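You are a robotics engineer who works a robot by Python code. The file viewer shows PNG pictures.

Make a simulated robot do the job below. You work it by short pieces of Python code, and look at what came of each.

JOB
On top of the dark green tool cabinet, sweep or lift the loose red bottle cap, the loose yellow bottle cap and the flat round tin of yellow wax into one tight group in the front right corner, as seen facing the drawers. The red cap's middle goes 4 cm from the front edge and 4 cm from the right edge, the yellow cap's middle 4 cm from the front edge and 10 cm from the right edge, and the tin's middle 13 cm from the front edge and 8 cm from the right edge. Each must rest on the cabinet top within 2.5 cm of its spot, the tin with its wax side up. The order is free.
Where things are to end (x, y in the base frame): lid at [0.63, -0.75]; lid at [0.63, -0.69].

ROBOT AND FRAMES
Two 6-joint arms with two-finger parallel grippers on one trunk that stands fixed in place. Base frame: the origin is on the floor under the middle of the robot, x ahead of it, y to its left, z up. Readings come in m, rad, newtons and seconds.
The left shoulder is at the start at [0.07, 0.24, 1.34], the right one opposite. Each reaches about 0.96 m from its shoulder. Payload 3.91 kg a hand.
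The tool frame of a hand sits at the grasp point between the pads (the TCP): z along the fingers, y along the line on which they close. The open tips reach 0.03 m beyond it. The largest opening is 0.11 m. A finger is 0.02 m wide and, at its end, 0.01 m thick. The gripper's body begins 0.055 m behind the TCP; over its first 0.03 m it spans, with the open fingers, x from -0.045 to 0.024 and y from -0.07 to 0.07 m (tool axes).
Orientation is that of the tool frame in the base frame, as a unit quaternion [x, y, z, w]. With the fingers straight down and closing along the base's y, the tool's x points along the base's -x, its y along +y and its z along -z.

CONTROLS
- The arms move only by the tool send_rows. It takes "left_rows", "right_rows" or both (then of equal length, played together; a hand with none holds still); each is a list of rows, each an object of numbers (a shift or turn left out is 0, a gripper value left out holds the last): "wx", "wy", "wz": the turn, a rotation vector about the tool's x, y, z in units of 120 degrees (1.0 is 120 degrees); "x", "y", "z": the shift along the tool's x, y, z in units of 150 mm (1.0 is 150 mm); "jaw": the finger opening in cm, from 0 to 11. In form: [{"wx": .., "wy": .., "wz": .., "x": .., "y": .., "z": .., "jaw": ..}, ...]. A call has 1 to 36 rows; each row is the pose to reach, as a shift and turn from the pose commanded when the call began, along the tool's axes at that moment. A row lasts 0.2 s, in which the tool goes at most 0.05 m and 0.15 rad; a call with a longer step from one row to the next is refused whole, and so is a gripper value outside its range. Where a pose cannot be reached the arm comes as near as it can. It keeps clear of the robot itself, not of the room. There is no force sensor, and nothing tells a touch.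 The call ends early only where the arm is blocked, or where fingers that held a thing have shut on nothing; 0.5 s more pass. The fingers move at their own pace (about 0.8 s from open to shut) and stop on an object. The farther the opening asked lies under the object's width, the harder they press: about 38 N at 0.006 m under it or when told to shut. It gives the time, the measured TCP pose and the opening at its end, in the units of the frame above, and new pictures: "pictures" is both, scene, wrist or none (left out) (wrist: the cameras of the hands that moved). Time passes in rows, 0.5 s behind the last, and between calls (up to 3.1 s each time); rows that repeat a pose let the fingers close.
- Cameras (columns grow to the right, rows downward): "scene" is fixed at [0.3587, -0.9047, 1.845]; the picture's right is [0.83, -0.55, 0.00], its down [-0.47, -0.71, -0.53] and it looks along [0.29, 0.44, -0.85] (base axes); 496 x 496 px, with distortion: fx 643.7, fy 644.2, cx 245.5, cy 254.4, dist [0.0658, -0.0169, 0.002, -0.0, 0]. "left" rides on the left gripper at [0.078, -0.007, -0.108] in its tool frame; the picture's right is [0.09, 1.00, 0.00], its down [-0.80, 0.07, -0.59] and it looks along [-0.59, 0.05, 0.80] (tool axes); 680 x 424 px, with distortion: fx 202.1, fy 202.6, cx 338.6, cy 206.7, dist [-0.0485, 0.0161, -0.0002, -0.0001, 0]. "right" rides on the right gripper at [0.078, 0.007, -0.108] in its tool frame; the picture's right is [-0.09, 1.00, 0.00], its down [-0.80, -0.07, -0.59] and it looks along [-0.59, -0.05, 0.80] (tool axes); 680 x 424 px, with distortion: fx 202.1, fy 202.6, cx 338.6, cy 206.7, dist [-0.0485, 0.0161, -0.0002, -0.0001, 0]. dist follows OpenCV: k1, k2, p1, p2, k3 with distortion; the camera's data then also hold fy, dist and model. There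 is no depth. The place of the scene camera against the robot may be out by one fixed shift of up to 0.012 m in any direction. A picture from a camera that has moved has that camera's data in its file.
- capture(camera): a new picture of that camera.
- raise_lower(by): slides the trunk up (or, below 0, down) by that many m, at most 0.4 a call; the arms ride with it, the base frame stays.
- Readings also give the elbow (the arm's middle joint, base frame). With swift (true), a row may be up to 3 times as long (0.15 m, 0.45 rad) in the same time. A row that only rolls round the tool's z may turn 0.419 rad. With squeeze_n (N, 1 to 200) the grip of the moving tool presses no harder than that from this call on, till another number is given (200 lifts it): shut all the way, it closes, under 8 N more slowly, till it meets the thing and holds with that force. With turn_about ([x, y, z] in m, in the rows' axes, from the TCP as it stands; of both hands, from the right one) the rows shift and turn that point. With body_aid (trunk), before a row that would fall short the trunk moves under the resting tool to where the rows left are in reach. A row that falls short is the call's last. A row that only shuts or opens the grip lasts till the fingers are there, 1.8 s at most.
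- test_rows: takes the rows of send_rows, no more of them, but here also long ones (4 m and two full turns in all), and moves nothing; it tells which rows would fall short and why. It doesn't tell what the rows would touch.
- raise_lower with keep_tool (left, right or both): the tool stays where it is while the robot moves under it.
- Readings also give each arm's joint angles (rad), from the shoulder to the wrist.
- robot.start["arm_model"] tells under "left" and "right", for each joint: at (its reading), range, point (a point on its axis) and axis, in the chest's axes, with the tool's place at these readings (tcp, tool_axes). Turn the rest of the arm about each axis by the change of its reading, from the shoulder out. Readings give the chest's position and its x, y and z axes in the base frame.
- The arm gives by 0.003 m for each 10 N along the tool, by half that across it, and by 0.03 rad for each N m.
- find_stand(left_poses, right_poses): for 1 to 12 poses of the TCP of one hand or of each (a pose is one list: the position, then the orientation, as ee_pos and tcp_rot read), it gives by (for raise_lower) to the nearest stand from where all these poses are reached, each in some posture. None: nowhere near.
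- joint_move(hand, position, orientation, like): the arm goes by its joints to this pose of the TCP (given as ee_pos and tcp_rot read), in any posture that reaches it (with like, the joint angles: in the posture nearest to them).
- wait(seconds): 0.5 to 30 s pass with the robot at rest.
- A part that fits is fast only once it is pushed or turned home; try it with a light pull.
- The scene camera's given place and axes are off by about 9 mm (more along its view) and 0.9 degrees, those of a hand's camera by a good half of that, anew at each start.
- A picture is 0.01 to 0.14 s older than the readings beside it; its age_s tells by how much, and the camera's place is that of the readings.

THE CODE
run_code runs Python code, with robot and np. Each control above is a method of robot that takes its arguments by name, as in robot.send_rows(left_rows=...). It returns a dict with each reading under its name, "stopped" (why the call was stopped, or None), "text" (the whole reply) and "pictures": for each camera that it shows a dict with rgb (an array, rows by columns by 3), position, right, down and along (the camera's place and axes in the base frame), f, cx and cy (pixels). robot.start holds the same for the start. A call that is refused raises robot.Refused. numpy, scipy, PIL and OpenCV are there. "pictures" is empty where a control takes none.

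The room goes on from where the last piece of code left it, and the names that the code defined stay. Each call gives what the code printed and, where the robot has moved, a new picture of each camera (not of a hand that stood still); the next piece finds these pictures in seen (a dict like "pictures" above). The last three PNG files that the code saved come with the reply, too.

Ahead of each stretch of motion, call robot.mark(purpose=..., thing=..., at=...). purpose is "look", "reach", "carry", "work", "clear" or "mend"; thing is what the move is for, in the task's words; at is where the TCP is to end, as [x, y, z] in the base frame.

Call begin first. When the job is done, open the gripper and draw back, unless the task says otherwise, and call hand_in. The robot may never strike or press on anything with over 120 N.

Request:
begin()

```text
The code runs in /workdir/runs/start0.
t: 0.0
left_ee_pos: [0.45, 0.379, 1.2335]
left_tcp_rot: [0.0, 1.0, 0.0, 0.0]
left_finger_gap: 0.11
left_joint angles: [-0.298, 2.517, 0.0, 2.128, 2.302, -0.848, 0.424]
left_elbow: [0.1849, 0.4809, 1.6529]
right_ee_pos: [0.4123, -0.4897, 1.1913]
right_tcp_rot: [0.001, 1.0, 0.0, 0.0]
right_finger_gap: 0.11
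right_joint angles: [0.091, 1.62, 0.0, 2.089, 1.658, -1.625, 0.518]
right_elbow: [0.0876, -0.65, 1.3619]
trunk travel left (down, up): [-0.835, 0.105]
chest position: [0.0022, -0.0012, 1.3384]
chest axes: [[1.0, 0.0, -0.002], [0.0, 1.0, 0.0006], [0.002, -0.0006, 1.0]]
at 0 s; pictures: scene, right, left
```

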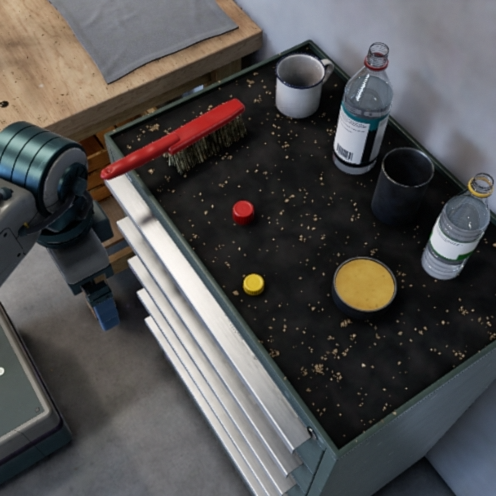

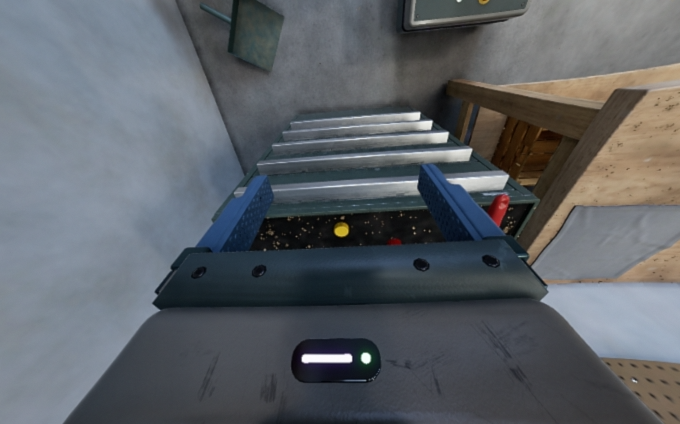

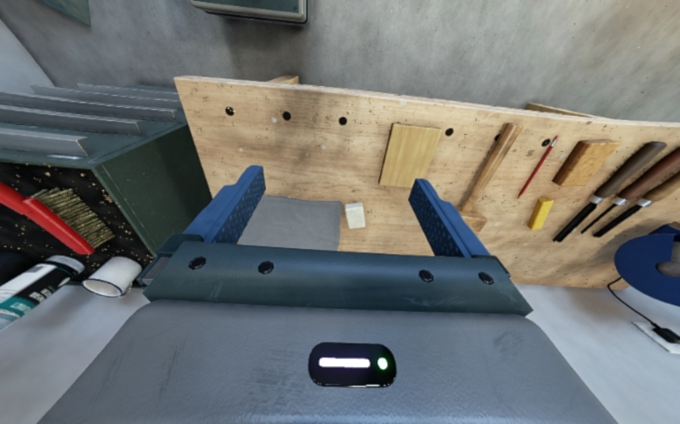

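```python
import cv2, json
from PIL import Image
st=robot.start
print(st.keys())
for k,v in st.items():
    if k not in('pictures',): print(k,v)
for c,p in st['pictures'].items():
    print(c,{k:v for k,v in p.items() if k!='rgb'})
def save(p,name,box=None,s=2):
    im=Image.fromarray(p['rgb'])
    if box: im=im.crop(box)
    im=im.resize((im.width*s,im.height*s),Image.LANCZOS); im.save(name)
save(st['pictures']['scene'],'s0.png',s=3)
save(st['pictures']['right'],'r0.png',box=(180,80,580,280),s=4)
```

```text
dict_keys(['stopped', 'text', 't', 'left_ee_pos', 'left_tcp_rot', 'left_finger_gap', 'left_joint angles', 'left_elbow', 'right_ee_pos', 'right_tcp_rot', 'right_finger_gap', 'right_joint angles', 'right_elbow', 'trunk travel left (down, up)', 'chest position', 'chest axes', 'pictures', 'arm_model'])
stopped None
text t: 0.0
left_ee_pos: [0.45, 0.379, 1.2335]
left_tcp_rot: [0.0, 1.0, 0.0, 0.0]
left_finger_gap: 0.11
left_joint angles: [-0.298, 2.517, 0.0, 2.128, 2.302, -0.848, 0.424]
left_elbow: [0.1849, 0.4809, 1.6529]
right_ee_pos: [0.4123, -0.4897, 1.1913]
right_tcp_rot: [0.001, 1.0, 0.0, 0.0]
right_finger_gap: 0.11
right_joint angles: [0.091, 1.62, 0.0, 2.089, 1.658, -1.625, 0.518]
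right_elbow: [0.0876, -0.65, 1.3619]
trunk travel left (down, up): [-0.835, 0.105]
chest position: [0.0022, -0.0012, 1.3384]
chest axes: [[1.0, 0.0, -0.002], [0.0, 1.0, 0.0006], [0.002, -0.0006, 1.0]]
t 0.0
left_ee_pos [0.45, 0.379, 1.2335]
left_tcp_rot [0.0, 1.0, 0.0, 0.0]
left_finger_gap 0.11
left_joint angles [-0.298, 2.517, 0.0, 2.128, 2.302, -0.848, 0.424]
left_elbow [0.1849, 0.4809, 1.6529]
right_ee_pos [0.4123, -0.4897, 1.1913]
right_tcp_rot [0.001, 1.0, 0.0, 0.0]
right_finger_gap 0.11
right_joint angles [0.091, 1.62, 0.0, 2.089, 1.658, -1.625, 0.518]
right_elbow [0.0876, -0.65, 1.3619]
trunk travel left (down, up) [-0.835, 0.105]
chest position [0.0022, -0.0012, 1.3384]
chest axes [[1.0, 0.0, -0.002], [0.0, 1.0, 0.0006], [0.002, -0.0006, 1.0]]
arm_model {'left': {'at': [-0.29758, 2.51729, 0.0, 2.12791, 2.30244, -0.8491, 0.42429], 'range': [[-1.15192, 2.96706], [-0.40143, 2.56563], [0.0, 0.0], [0.03491, 2.51327], [-2.86234, 2.86234], [-2.00713, 2.00713], [-3.00197, 3.00197]], 'point': [[0.0673, 0.1666, 0.0007], [0.0673, 0.2408, 0.0007], [0.0963, 0.3128, 0.0961], [0.1833, 0.4807, 0.3129], [0.2766, 0.455, 0.2473], [0.4447, 0.3792, 0.0863], [0.445, 0.3792, 0.0313]], 'axis': [[0.0, -1.0, 0.0006], [0.9566, -0.0002, -0.2913], [0.0, 0.0, 0.0], [-0.1703, 0.811, -0.5597], [-0.687, 0.3095, 0.6575], [-0.4118, -0.9113, -0.0013], [-0.0044, 0.0005, 1.0]], 'slides': [False, False, False, False, False, False, False], 'tcp': [0.4456, 0.3791, -0.1037], 'tool_axes': [[-1.0, 0.0002, -0.0044], [0.0002, 1.0, -0.0005], [0.0044, -0.0005, -1.0]]}, 'right': {'at': [0.09006, 1.62001, 0.0, 2.08916, 1.65736, -1.62455, 0.51819], 'range': [[-1.15192, 2.96706], [-0.40143, 2.56563], [0.0, 0.0], [0.03491, 2.51327], [-2.86234, 2.86234], [-2.00713, 2.00713], [-3.00197, 3.00197]], 'point': [[0.0673,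 -0.165, 0.0009], [0.0673, -0.2392, 0.001], [0.0667, -0.362, 0.0071], [0.0853, -0.6487, 0.0231], [0.195, -0.609, 0.0313], [0.4073, -0.4878, 0.0448], [0.4074, -0.4879, -0.0102]], 'axis': [[0.0, -1.0, 0.0006], [-0.9958, -0.0001, -0.092], [0.0, 0.0, 0.0], [-0.0918, 0.0498, 0.9945], [0.8672, 0.4949, 0.0553], [0.4956, -0.8686, 0.0024], [0.0025, -0.0013, -1.0]], 'slides': [False, False, False, False, False, False, False], 'tcp': [0.4078, -0.4881, -0.1452], 'tool_axes': [[-1.0, -0.0002, -0.0025], [-0.0002, 1.0, -0.0013], [0.0025, -0.0013, -1.0]]}}
scene {'position': array([ 0.3587, -0.9047,  1.845 ]), 'right': array([ 0.8336, -0.5524,  0.    ]), 'down': array([-0.468 , -0.7063, -0.5312]), 'along': array([ 0.2934,  0.4428, -0.8472]), 'f': 643.7, 'cx': 245.5, 'cy': 254.4, 'fy': 644.2, 'dist': array([ 0.0658, -0.0169,  0.002 , -0.    ,  0.    ]), 'model': 'radial', 'age_s': 0.097}
right {'position': array([ 0.3361, -0.4825,  1.3007]), 'right': array([0.0883, 0.9961, 0.0015]), 'down': array([ 0.8018, -0.0719,  0.5932]), 'along': array([ 0.591 , -0.0511, -0.805 ]), 'f': 202.1, 'cx': 338.6, 'cy': 206.7, 'fy': 202.6, 'dist': array([-0.0485,  0.0161, -0.0002, -0.0001,  0.    ]), 'model': 'radial', 'age_s': 0.043}
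left {'position': array([0.3741, 0.3707, 1.3411]), 'right': array([-8.720e-02,  9.961e-01,  4.000e-04]), 'down': array([0.8018, 0.07  , 0.5934]), 'along': array([ 0.5912,  0.0521, -0.8049]), 'f': 202.1, 'cx': 338.6, 'cy': 206.7, 'fy': 202.6, 'dist': array([-0.0485,  0.0161, -0.0002, -0.0001,  0.    ]), 'model': 'radial', 'age_s': 0.036}
at 0 s; pictures: s0.png, r0.png
```

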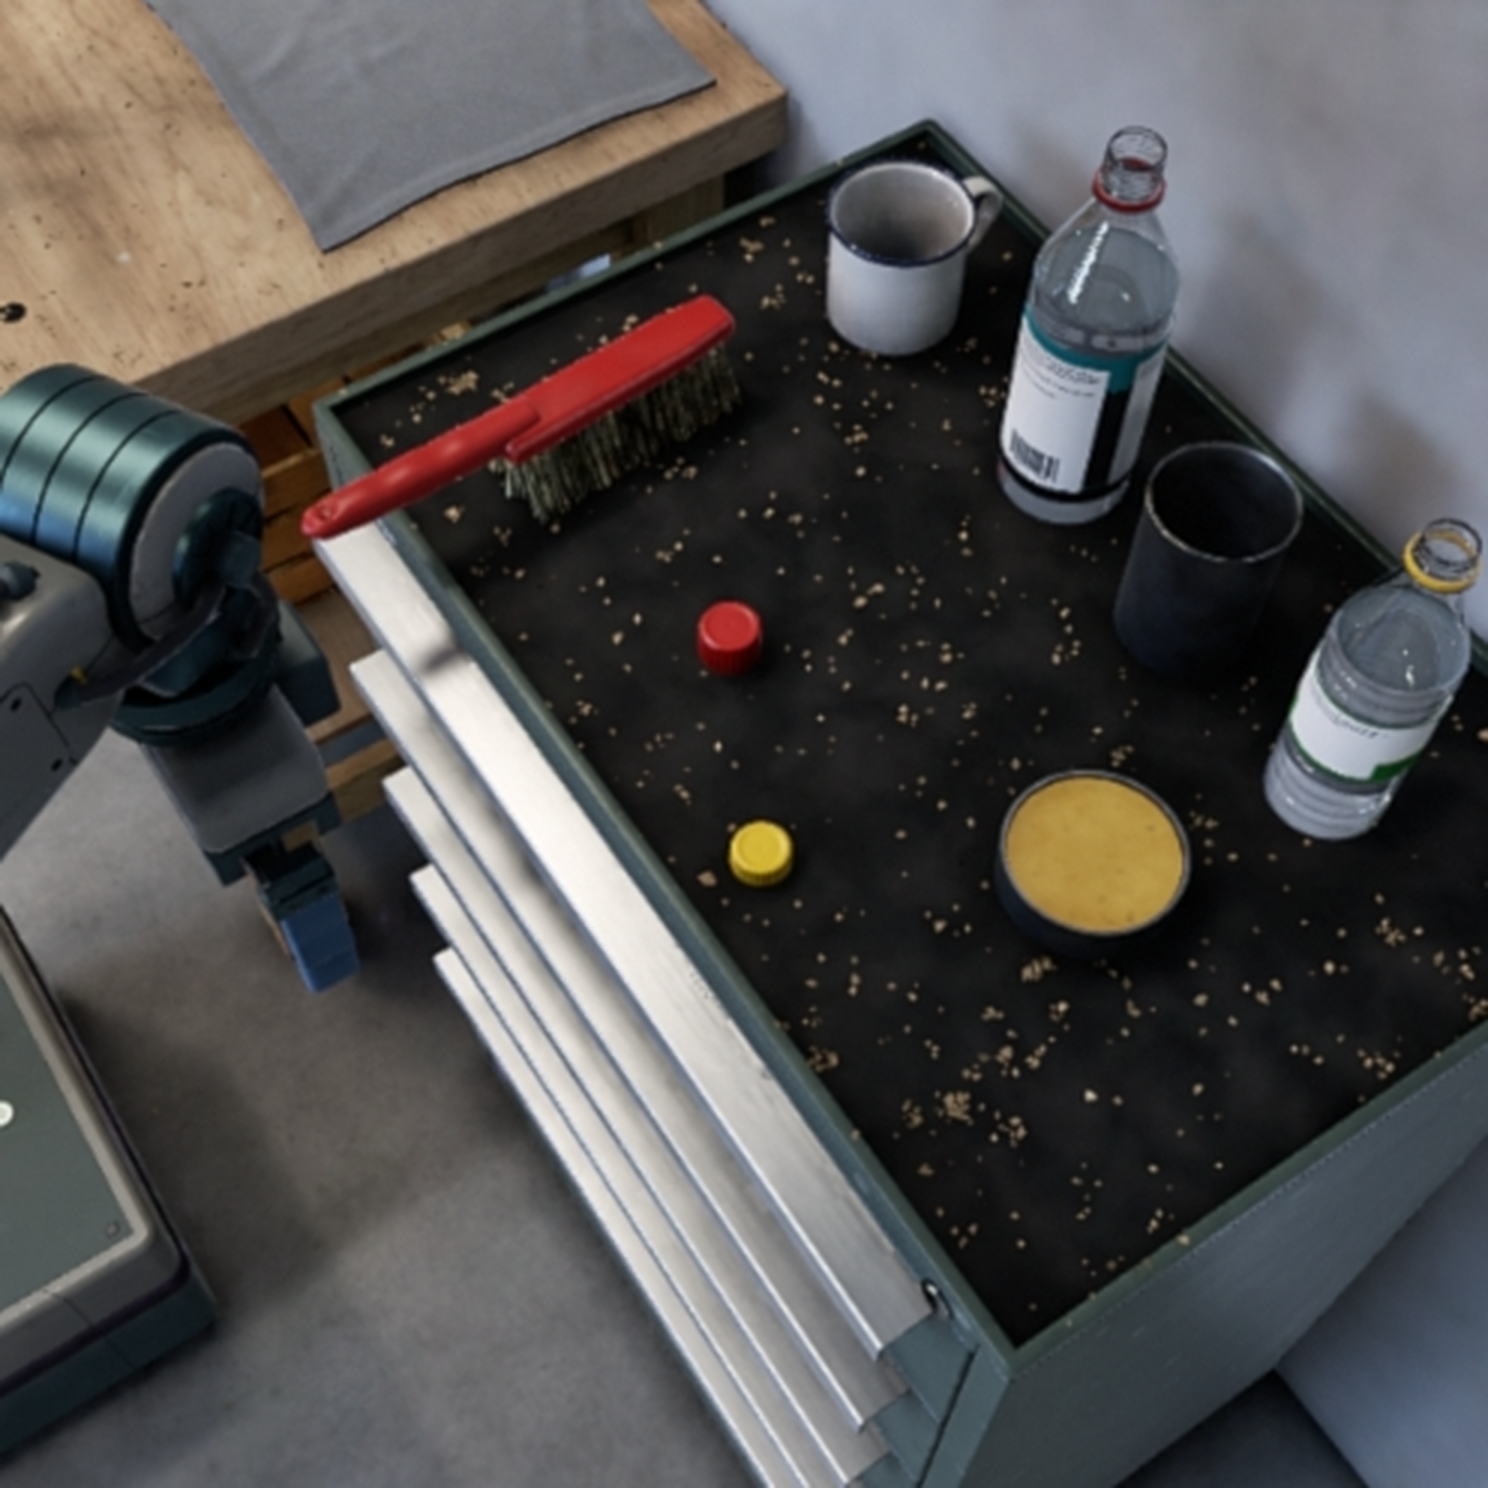

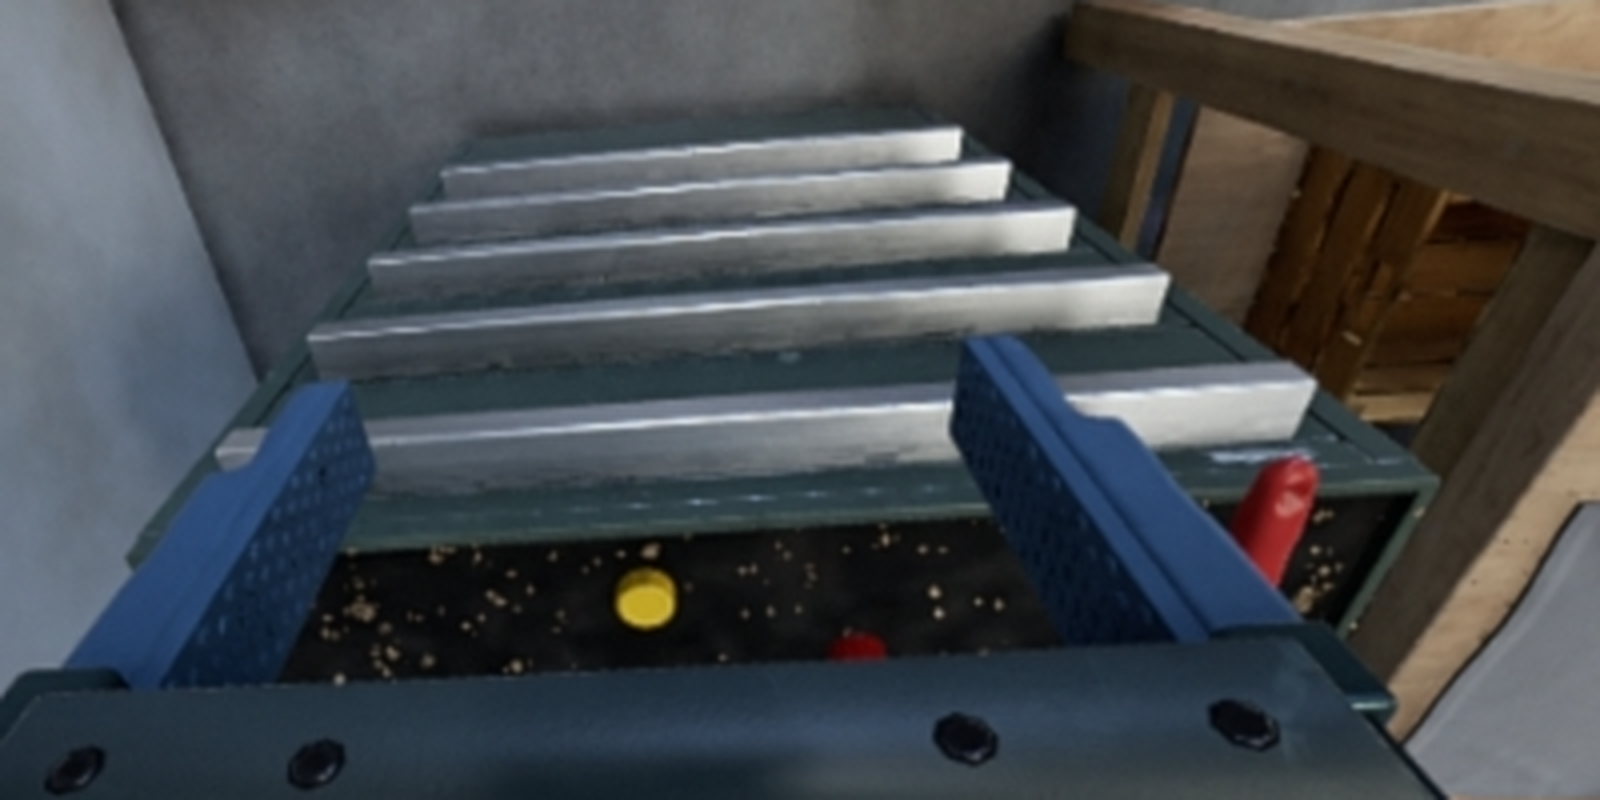

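```python
from scipy.spatial.transform import Rotation as R
def Km(p): return np.array([[p['f'],0,p['cx']],[0,p.get('fy',p['f']),p['cy']],[0,0,1.]])
def Rc(p): return np.array([p['right'],p['down'],p['along']]).T
def ray(p,u,v):
    n=cv2.undistortPoints(np.array([[[u,v]]],float),Km(p),np.array(p['dist'],float))[0,0]
    d=Rc(p)@np.array([n[0],n[1],1]); return np.array(p['position']),d/np.linalg.norm(d)
def onz(p,u,v,z):
    o,d=ray(p,u,v); return o+d*(z-o[2])/d[2]
def proj(p,X):
    X=np.atleast_2d(X); c=(X-np.array(p['position']))@Rc(p)
    return cv2.projectPoints(c.astype(float),np.zeros(3),np.zeros(3),Km(p),np.array(p['dist'],float))[0][:,0]
def tri(*obs):
    A=np.zeros((3,3));b=np.zeros(3);rs=[]
    for p,u,v in obs:
        o,d=ray(p,u,v);M=np.eye(3)-np.outer(d,d);A+=M;b+=M@o;rs.append((M,o))
    X=np.linalg.solve(A,b); return X,[round(float(np.linalg.norm(M@(X-o))),4) for M,o in rs]
S0=st['pictures']['scene'];R0=st['pictures']['right'];L0=st['pictures']['left']
def s3(u,v): return ((u+.5)/3-.5,(v+.5)/3-.5)
def r4(u,v): return (180+(u+.5)/4-.5,80+(v+.5)/4-.5)
print('yellow top',tri((S0,*s3(760,848)),(R0,*r4(646,604))))
print('FL corner',tri((S0,*s3(316,402)),(R0,*r4(1436,484))))
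print('FR corner',tri((S0,*s3(1015,1372)),(R0,*r4(128,558))))
print('crumb',tri((S0,*s3(707,878)),(R0,*r4(651,551))))
print('brush end',tri((S0,*s3(318,518)),(R0,*r4(1297,478))))
save(L0,'l0.png',box=(0,100,250,330),s=5)
```

```text
yellow top (array([ 0.63912175, -0.50211961,  0.9783615 ]), [0.0017, 0.0017])
FL corner (array([ 0.58847464, -0.10770558,  0.98510521]), [0.0013, 0.0013])
FR corner (array([ 0.58838586, -0.7804352 ,  0.96970949]), [0.0006, 0.0006])
crumb (array([ 0.60958687, -0.4971768 ,  0.96915057]), [0.0014, 0.0014])
brush end (array([ 0.53683865, -0.23220588,  1.0395849 ]), [0.0009, 0.0009])
at 0 s; pictures: l0.png
```

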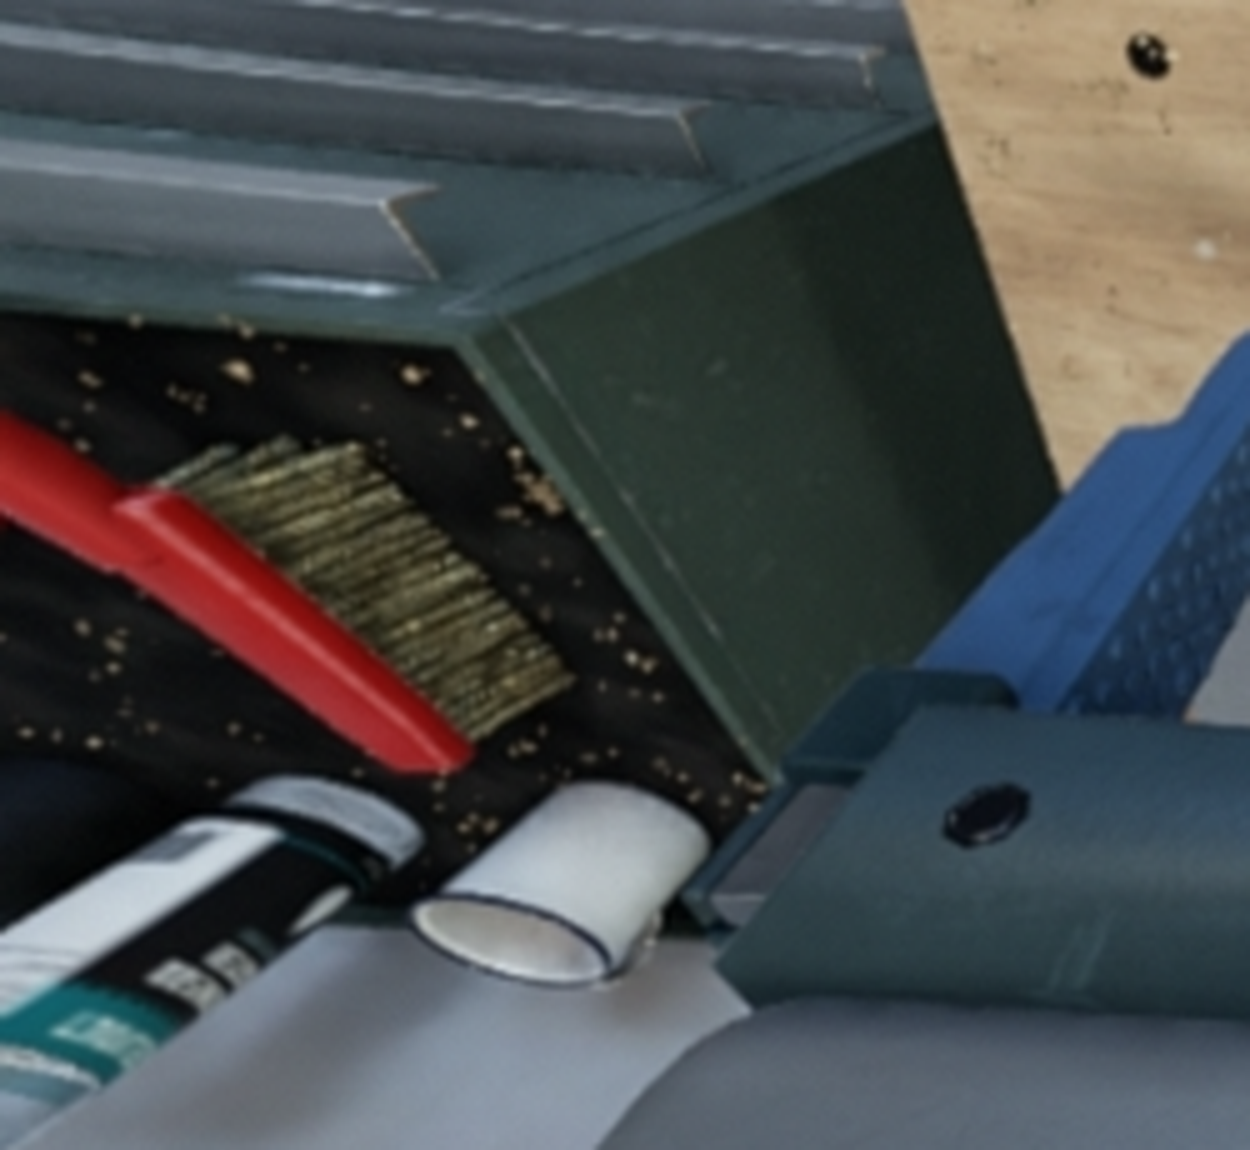

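```python
def l5(u,v): return ((u+.5)/5-.5,100+(v+.5)/5-.5)
print('FL corner',tri((S0,*s3(316,402)),(R0,*r4(1436,484)),(L0,*l5(470,338))))
print('FL corner',tri((R0,*r4(1436,484)),(L0,*l5(470,338))))
for z in (0.965,0.975,0.985):
    print(z)
    for n,uv in dict(FL=(316,402),FR=(1015,1372),BL=(928,120),Redge=(1487,1040),Bedge=(1487,645)).items(): print('  ',n,onz(S0,*s3(*uv),z).round(4))
for n,uv,z in [('red',(729,626),0.99),('redL',(698,630),0.99),('redR',(761,630),0.99),('yel',(760,848),0.979),('yelL',(729,850),0.979),('yelR',(793,850),0.979),('tin',(1094,853),1.0),('tinL',(999,853),1.0),('tinR',(1190,853),1.0),('tinT',(1094,771),1.0),('tinB',(1094,937),1.0),('bottleY base',(1325,785),0.965),('bottleY top',(1450,545),1.17),('cup',(1185,620),0.965),('bottleR',(1063,470),0.965)]:
    print(n,onz(S0,*s3(*uv),z).round(4))
save(S0,'s1.png',box=(215,185,415,335),s=7)
```

```text
FL corner (array([ 0.58830235, -0.10452956,  0.98105843]), [0.0018, 0.003, 0.0039])
FL corner (array([ 0.58808242, -0.10570398,  0.98020166]), [0.0033, 0.0033])
0.965
   FL [ 0.5936 -0.0874  0.965 ]
   FR [ 0.5902 -0.7795  0.965 ]
   BL [ 1.054  -0.0881  0.965 ]
   Redge [ 0.8812 -0.7794  0.965 ]
   Bedge [ 1.053 -0.609  0.965]
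0.975
   FL [ 0.5909 -0.0967  0.975 ]
   FR [ 0.5875 -0.7809  0.975 ]
   BL [ 1.0461 -0.0974  0.975 ]
   Redge [ 0.8753 -0.7808  0.975 ]
   Bedge [ 1.0451 -0.6123  0.975 ]
0.985
   FL [ 0.5883 -0.106   0.985 ]
   FR [ 0.5849 -0.7824  0.985 ]
   BL [ 1.0382 -0.1066  0.985 ]
   Redge [ 0.8694 -0.7822  0.985 ]
   Bedge [ 1.0372 -0.6157  0.985 ]
red [ 0.7002 -0.3809  0.99  ]
redL [ 0.6846 -0.3738  0.99  ]
redR [ 0.7133 -0.3928  0.99  ]
yel [ 0.6402 -0.5009  0.979 ]
yelL [ 0.6262 -0.4931  0.979 ]
yelR [ 0.6537 -0.5113  0.979 ]
tin [ 0.7712 -0.6053  1.    ]
tinL [ 0.7316 -0.5792  1.    ]
tinR [ 0.8111 -0.6316  1.    ]
tinT [ 0.8019 -0.5677  1.    ]
tinB [ 0.7414 -0.6419  1.    ]
bottleY base [ 0.9165 -0.6278  0.965 ]
bottleY top [ 0.9169 -0.63    1.17  ]
cup [ 0.9261 -0.5039  0.965 ]
bottleR [ 0.938  -0.3798  0.965 ]
at 0 s; pictures: s1.png
```

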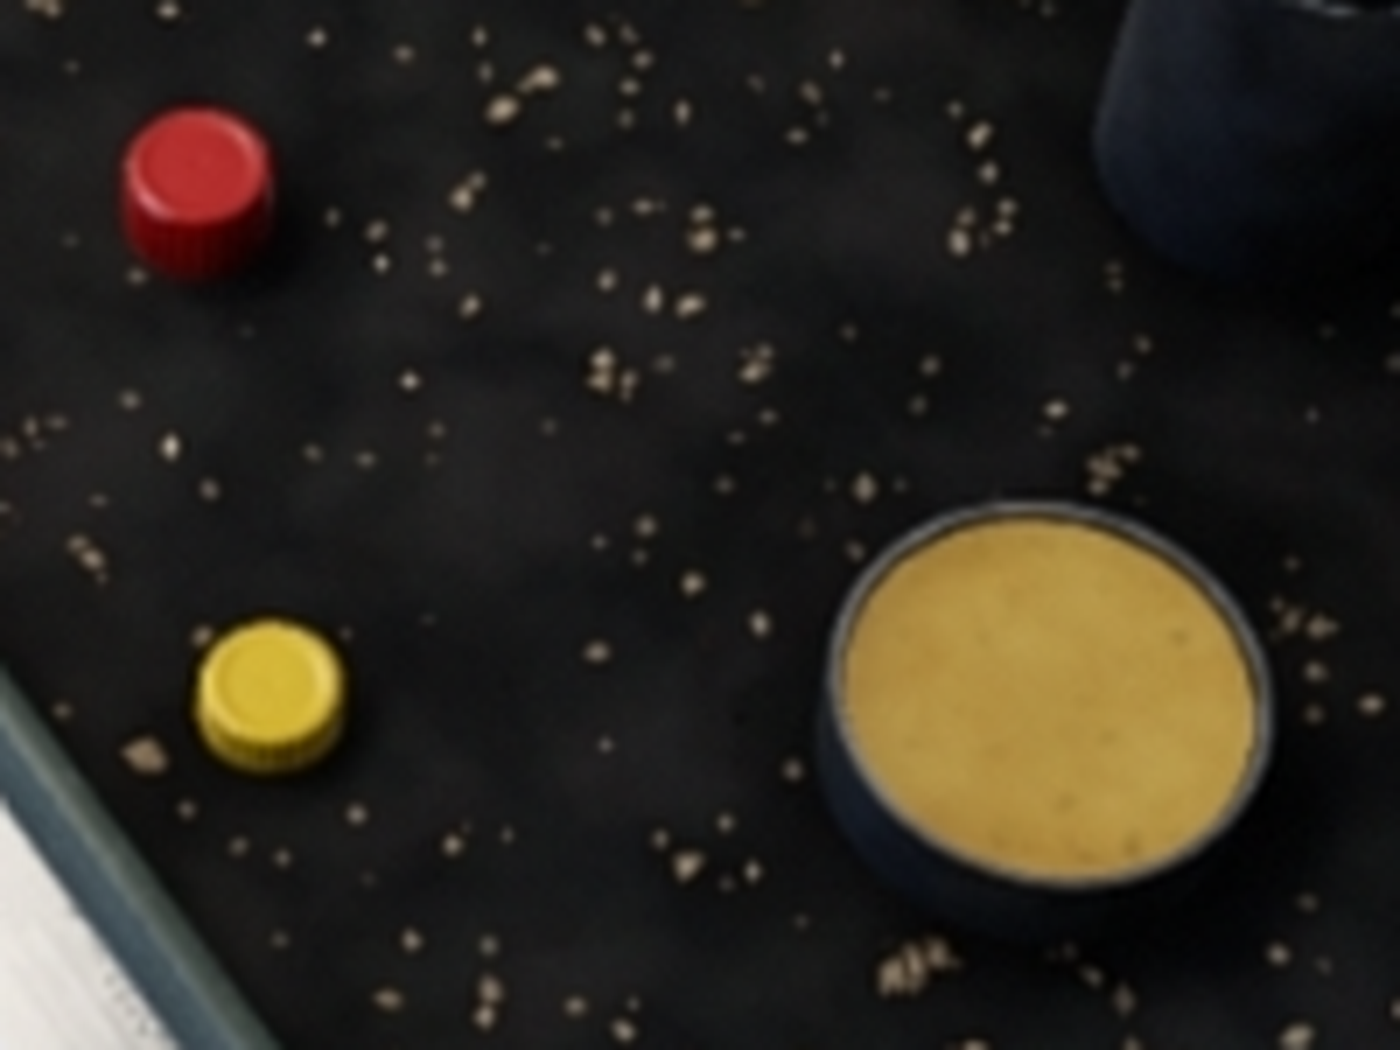

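```python
from scipy.spatial.transform import Slerp
from scipy.interpolate import PchipInterpolator
RD=R.from_quat([0,1,0,0])
def ori(az,tilt): return R.from_euler('z',az,degrees=True)*R.from_euler('y',-tilt,degrees=True)*RD
cmd={'p':np.array(st['right_ee_pos']),'r':R.from_quat(st['right_tcp_rot']),'j':11.0}
def torow(p,r,j=None):
    d=cmd['r'].inv().apply(np.array(p)-cmd['p'])/0.15
    w=(cmd['r'].inv()*r).as_rotvec()/np.radians(120)
    row=dict(x=d[0],y=d[1],z=d[2],wx=w[0],wy=w[1],wz=w[2])
    if j is not None: row['jaw']=j
    return {k:float(v) for k,v in row.items()}
for n,p,r in [('red',[0.695,-0.38,1.0],ori(-12,12)),('redT',[0.626,-0.746,1.0],ori(-42,12)),('redT up',[0.626,-0.746,1.06],ori(-42,12)),('yel',[0.64,-0.5,0.997],ori(-25,0)),('yelT',[0.63,-0.69,0.997],ori(-35,0)),('tin',[0.765,-0.602,1.0],ori(-28,25)),('tinT',[0.715,-0.706,1.0],ori(-40,25)),('tinT20',[0.715,-0.706,1.0],ori(-40,20))]:
    print(n,robot.test_rows(right_rows=[torow(p,r)])['text'])
```

```text
red right hand would fall short: row 1 (row 1: joint 2 at its end (1 is at the shoulder); short by 0.168 m and 0.14 rad; another posture of the arm reaches the last pose; with body_aid the robot looks for a place from which the rows are in reach)
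redT every row is in reach
redT up every row is in reach
yel right hand would fall short: row 1 (row 1: joint 2 at its end (1 is at the shoulder); short by 0.046 m and 0.07 rad; another posture of the arm reaches the last pose; with body_aid the robot looks for a place from which the rows are in reach)
yelT right hand would fall short: row 1 (row 1: joint 1 at its end (1 is at the shoulder); short by 0.05 m and 0.087 rad; another posture of the arm reaches the last pose; with body_aid the robot looks for a place from which the rows are in reach)
tin right hand would fall short: row 1 (row 1: joint 1, 2 at its end (1 is at the shoulder); short by 0.074 m and 0.105 rad; another posture of the arm reaches the last pose; with body_aid the robot looks for a place from which the rows are in reach)
tinT every row is in reach
tinT20 every row is in reach
at 0 s; pictures: scene
```

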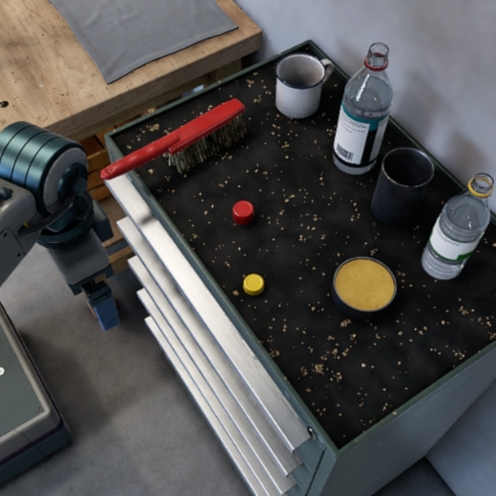

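```python
from scipy.optimize import least_squares
AM=st['arm_model']['right']
q0=np.array(AM['at']);rng=np.array(AM['range']);PT=np.array(AM['point']);AX=np.array(AM['axis'])
CH=np.array(st['chest position']);CA=np.array(st['chest axes']).T
idx=[0,1,3,4,5,6]
def fk(q,dz=0,full=False):
    Rm=np.eye(3);t=np.zeros(3);pts=[]
    for i in range(7):
        pts.append(CH+[0,0,dz]+CA@(Rm@PT[i]+t))
        if i==2: continue
        Ri=R.from_rotvec(AX[i]/np.linalg.norm(AX[i])*(q[i]-q0[i])).as_matrix()
        t=t+Rm@(PT[i]-Ri@PT[i]);Rm=Rm@Ri
    p=CH+[0,0,dz]+CA@(Rm@np.array(AM['tcp'])+t);r=R.from_matrix(CA@Rm@np.array(AM['tool_axes']).T)
    return (p,r,np.array(pts)) if full else (p,r)
def ik(p,r,qi,dz=0):
    def f(x):
        q=np.zeros(7);q[idx]=x;pp,rr=fk(q,dz);return np.r_[pp-p,0.3*(rr*r.inv()).as_rotvec()]
    s=least_squares(f,np.clip(np.array(qi)[idx],rng[idx,0]+1e-4,rng[idx,1]-1e-4),bounds=(rng[idx,0],rng[idx,1]))
    q=np.zeros(7);q[idx]=s.x;return q,np.linalg.norm(s.fun)
print(fk(q0)[0])
rs=np.random.RandomState(0)
poses=[('start',cmd['p'],cmd['r']),('red',[0.695,-0.38,1.0],ori(-12,12)),('redT',[0.626,-0.746,1.0],ori(-42,12)),('yel',[0.64,-0.5,0.997],ori(-25,0)),('yelT',[0.63,-0.69,0.997],ori(-35,0)),('tin',[0.765,-0.602,1.0],ori(-28,22)),('tinT',[0.715,-0.706,1.0],ori(-40,22))]
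for dz in (0,-0.15,-0.3):
  print('dz',dz)
  for n,p,r in poses:
    sols=[]
    for k in range(12):
        q,e=ik(np.array(p),r,q0 if k==0 else rs.uniform(rng[:,0],rng[:,1]),dz)
        if e<1e-3 and not any(np.abs(q-s).max()<0.05 for s in sols): sols.append(q)
    for q in sols: print('  ',n,q.round(2),'elbow',fk(q,dz,True)[2][3].round(2))
    if not sols: print('  ',n,'none')
```

```text
[ 0.4097096  -0.48921288  1.19209154]
dz 0
   start [ 0.03  1.7   0.    2.08  1.7  -1.53  0.51] elbow [ 0.09 -0.65  1.39]
   start [ 0.03  1.7   0.    2.08 -1.44  1.53 -2.63] elbow [ 0.09 -0.65  1.39]
   start [ 0.22  1.44  0.    2.08  1.57 -1.82  0.53] elbow [ 0.1  -0.65  1.29]
   start [ 0.22  1.44  0.    2.08 -1.58  1.82 -2.62] elbow [ 0.1  -0.65  1.29]
   red [ 0.66  0.27  0.    1.38  0.2  -1.84  0.14] elbow [ 0.33 -0.35  1.04]
   redT [ 0.8   0.78  0.    0.77  0.48 -1.51  0.2 ] elbow [ 0.29 -0.53  1.15]
   redT [ 0.8   0.78  0.    0.77 -2.67  1.51 -2.94] elbow [ 0.29 -0.53  1.15]
   yel [ 0.66  0.5   0.    1.27  0.43 -1.96  0.28] elbow [ 0.31 -0.44  1.07]
   yel [ 0.66  0.5   0.    1.27 -2.72  1.96 -2.86] elbow [ 0.31 -0.44  1.07]
   yelT [ 0.87  0.71  0.    0.72  0.43 -1.71  0.1 ] elbow [ 0.32 -0.51  1.15]
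   tin [ 0.92  0.5   0.    0.75  0.25 -1.35  0.13] elbow [ 0.37 -0.44  1.14]
   tinT [ 0.93  0.63  0.    0.65  0.28 -1.3   0.21] elbow [ 0.35 -0.48  1.16]
   tinT [ 0.93  0.63  0.    0.65 -2.86  1.3  -2.93] elbow [ 0.35 -0.48  1.16]
dz -0.15
   start [ 0.11  2.13  0.    1.96  2.13 -1.47  0.33] elbow [ 0.07 -0.59  1.41]
   red none
   redT [-1.    2.32  0.    0.89  2.64 -0.93  0.22] elbow [ 0.31 -0.54  1.32]
   redT [ 0.99  0.83  0.    0.89 -2.72  1.79 -2.95] elbow [ 0.31 -0.54  1.05]
   redT [ 0.99  0.83  0.    0.89  0.42 -1.79  0.19] elbow [ 0.31 -0.54  1.05]
   yel none
   yelT [-1.06  2.4   0.    0.85  2.77 -1.14  0.1 ] elbow [ 0.34 -0.52  1.32]
   yelT [ 1.05  0.75  0.    0.85  0.38 -1.99  0.1 ] elbow [ 0.34 -0.52  1.06]
   tin [ 1.08  0.53  0.    0.89  0.22 -1.63  0.12] elbow [ 0.39 -0.45  1.04]
   tinT [ 1.09  0.67  0.    0.8   0.24 -1.58  0.19] elbow [ 0.36 -0.5   1.06]
   tinT [-1.13  2.47  0.    0.8   2.74 -0.77  0.27] elbow [ 0.37 -0.5   1.31]
   tinT [-1.13  2.47  0.    0.8  -0.41  0.77 -2.88] elbow [ 0.37 -0.5   1.31]
dz -0.3
   start [ 0.12  2.45  0.    1.68  2.45 -1.6   0.07] elbow [ 0.05 -0.5   1.35]
   red none
   redT [-0.8   2.36  0.    0.78  2.58 -1.21  0.21] elbow [ 0.29 -0.53  1.23]
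   redT [ 1.35  0.78  0.    0.78  0.18 -1.98  0.07] elbow [ 0.36 -0.53  0.99]
   redT [-0.8   2.36  0.    0.78 -0.56  1.2  -2.93] elbow [ 0.29 -0.53  1.23]
   yel none
   yelT [-0.88  2.43  0.    0.73  2.71 -1.42  0.1 ] elbow [ 0.32 -0.51  1.22]
   tin [ 1.37  0.51  0.    0.79  0.1  -1.8   0.05] elbow [ 0.42 -0.44  0.99]
   tinT [-0.94  2.5   0.    0.7   2.69 -1.04  0.24] elbow [ 0.35 -0.49  1.22]
   tinT [ 1.4   0.64  0.    0.7   0.07 -1.74  0.11] elbow [ 0.4  -0.49  1.  ]
   tinT [-0.94  2.5   0.    0.7  -0.46  1.04 -2.9 ] elbow [ 0.35 -0.49  1.22]
at 0 s; pictures: none, as the robot has not moved
```

```python
qd=np.array([0.66,0.27,0,1.38,0.2,-1.84,0.14])
for tilt in (12,15,18):
    r=ori(-15,tilt);tip=np.array([0.70,-0.381,0.975]);p=tip-r.apply([0,0,0.03+0.065])
    q,e=ik(p,r,qd);print(tilt,p.round(3),q.round(2),e)
r=ori(-15,15);p=tip-r.apply([0,0,0.095]);q,e=ik(p,r,qd)
for s in np.linspace(0,1,11):
    pp,rr,pts=fk(q0+(q-q0)*s,0,True);print(round(s,1),pp.round(3),rr.apply([0,0,1]).round(2),'elb',pts[3].round(2))
# bench corners
for uv in [(785,88),(130,388)]:
    print([onz(S0,*s3(*uv),z).round(3) for z in (0.85,0.9,0.95)])
print([onz(L0,175,77,z).round(3) for z in (0.85,0.9,0.95)],[onz(R0,617,90,z).round(3) for z in (0.85,0.9,0.95)])
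```

```text
12 [ 0.681 -0.376  1.068] [ 0.71  0.28  0.    1.49  0.21 -2.01  0.21] 1.1609112036342783e-13
15 [ 0.676 -0.375  1.067] [ 0.68  0.28  0.    1.55  0.21 -1.97  0.22] 1.976606361968296e-11
18 [ 0.672 -0.373  1.065] [ 0.64  0.29  0.    1.6   0.2  -1.94  0.23] 3.169763334860682e-10
0.0 [ 0.41  -0.489  1.192] [ 0. -0. -1.] elb [ 0.09 -0.65  1.36]
0.1 [ 0.438 -0.507  1.18 ] [ 0.1  -0.01 -1.  ] elb [ 0.09 -0.65  1.31]
0.2 [ 0.466 -0.522  1.166] [ 0.17 -0.02 -0.98] elb [ 0.11 -0.64  1.26]
0.3 [ 0.493 -0.53   1.15 ] [ 0.23 -0.03 -0.97] elb [ 0.13 -0.63  1.21]
0.4 [ 0.52  -0.532  1.132] [ 0.28 -0.04 -0.96] elb [ 0.15 -0.6   1.16]
0.5 [ 0.548 -0.527  1.115] [ 0.3  -0.05 -0.95] elb [ 0.18 -0.57  1.13]
0.6 [ 0.575 -0.514  1.098] [ 0.31 -0.06 -0.95] elb [ 0.21 -0.54  1.09]
0.7 [ 0.603 -0.491  1.084] [ 0.31 -0.06 -0.95] elb [ 0.24 -0.5   1.07]
0.8 [ 0.629 -0.46   1.073] [ 0.3  -0.06 -0.95] elb [ 0.27 -0.45  1.05]
0.9 [ 0.654 -0.421  1.067] [ 0.28 -0.06 -0.96] elb [ 0.3  -0.41  1.05]
1.0 [ 0.676 -0.375  1.067] [ 0.25 -0.07 -0.97] elb [ 0.33 -0.35  1.05]
[array([1.075, 0.109, 0.85 ]), array([1.039, 0.058, 0.9  ]), array([1.003, 0.007, 0.95 ])]
[array([0.524, 0.1  , 0.85 ]), array([0.516, 0.05 , 0.9  ]), array([ 0.507, -0.001,  0.95 ])]
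[array([0.429, 0.031, 0.85 ]), array([0.423, 0.066, 0.9  ]), array([0.418, 0.1  , 0.95 ])] [array([0.431, 0.064, 0.85 ]), array([0.42 , 0.004, 0.9  ]), array([ 0.41 , -0.057,  0.95 ])]
at 0 s; pictures: none, as the robot has not moved
```

```python
r=ori(-15,15);p=np.array([0.676,-0.375,1.067])
robot.mark(purpose="reach",thing="red bottle cap",at=[0.692,-0.379,1.003])
o=robot.joint_move(hand="right",position=p.tolist(),orientation=r.as_quat().tolist(),like=q.tolist())
print(o['text'])
cmd['p']=p;cmd['r']=r
```

```text
t: 4.1
left_ee_pos: [0.4501, 0.379, 1.2325]
left_tcp_rot: [0.0, 1.0, 0.0, 0.0]
left_finger_gap: 0.11
left_joint angles: [-0.295, 2.517, 0.0, 2.131, 2.3, -0.85, 0.428]
left_elbow: [0.1864, 0.4835, 1.6527]
right_ee_pos: [0.6769, -0.3742, 1.0661]
right_tcp_rot: [0.128, 0.983, -0.019, 0.129]
right_finger_gap: 0.11
right_joint angles: [0.672, 0.286, 0.0, 1.564, 0.209, -1.977, 0.218]
right_elbow: [0.3282, -0.3558, 1.0463]
trunk travel left (down, up): [-0.835, 0.105]
chest position: [0.0045, 0.0009, 1.3395]
chest axes: [[1.0, 0.0001, -0.003], [-0.0001, 1.0, -0.0004], [0.003, 0.0004, 1.0]]
at 4 s; pictures: scene, right
```

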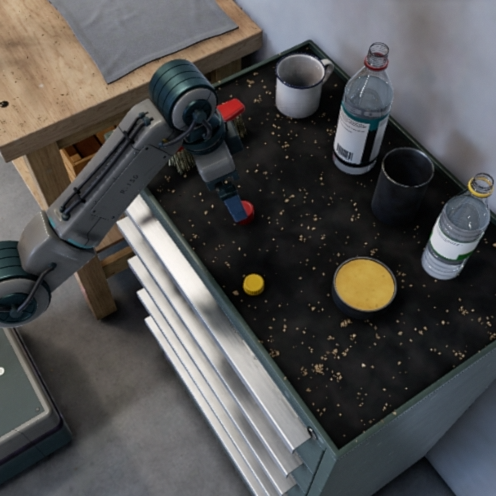

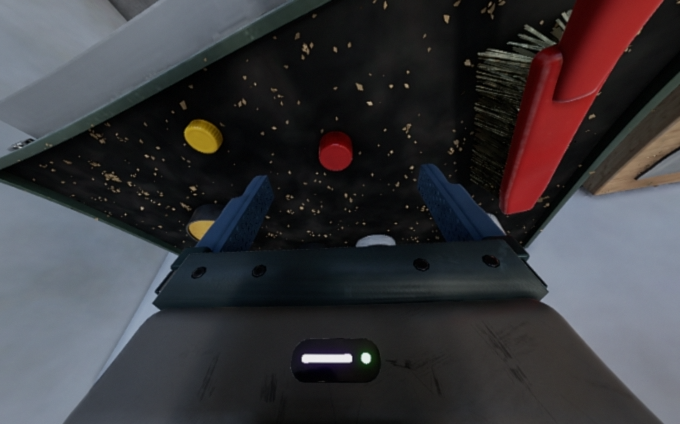

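```python
R1=seen['right'];S1=seen['scene'];o1=o
def ortho(p,z,x0=0.56,x1=0.92,y0=-0.82,y1=-0.2,res=0.0005):
    ys=np.arange(y1,y0,-res);xs=np.arange(x1,x0,-res)
    Y,X=np.meshgrid(ys,xs);P=np.c_[X.ravel(),Y.ravel(),np.full(X.size,z)]
    c=(P-np.array(p['position']))@Rc(p);x=c[:,0]/c[:,2];y=c[:,1]/c[:,2];k=p['dist'];r2=x*x+y*y
    g=1+k[0]*r2+k[1]*r2*r2
    u=(x*g+2*k[2]*x*y+k[3]*(r2+2*x*x))*p['f']+p['cx'];v=(y*g+k[2]*(r2+2*y*y)+2*k[3]*x*y)*p['fy']+p['cy']
    u[c[:,2]<=0]=-9
    return cv2.remap(p['rgb'],u.reshape(X.shape).astype('f4'),v.reshape(X.shape).astype('f4'),cv2.INTER_CUBIC)
a=ortho(S0,0.967);b=ortho(R1,0.967)
Image.fromarray(np.vstack([a,b])).save('o1.png')
save(R1,'r1.png',box=(160,20,480,260),s=5)
```

```text
at 4 s; pictures: o1.png, r1.png
```

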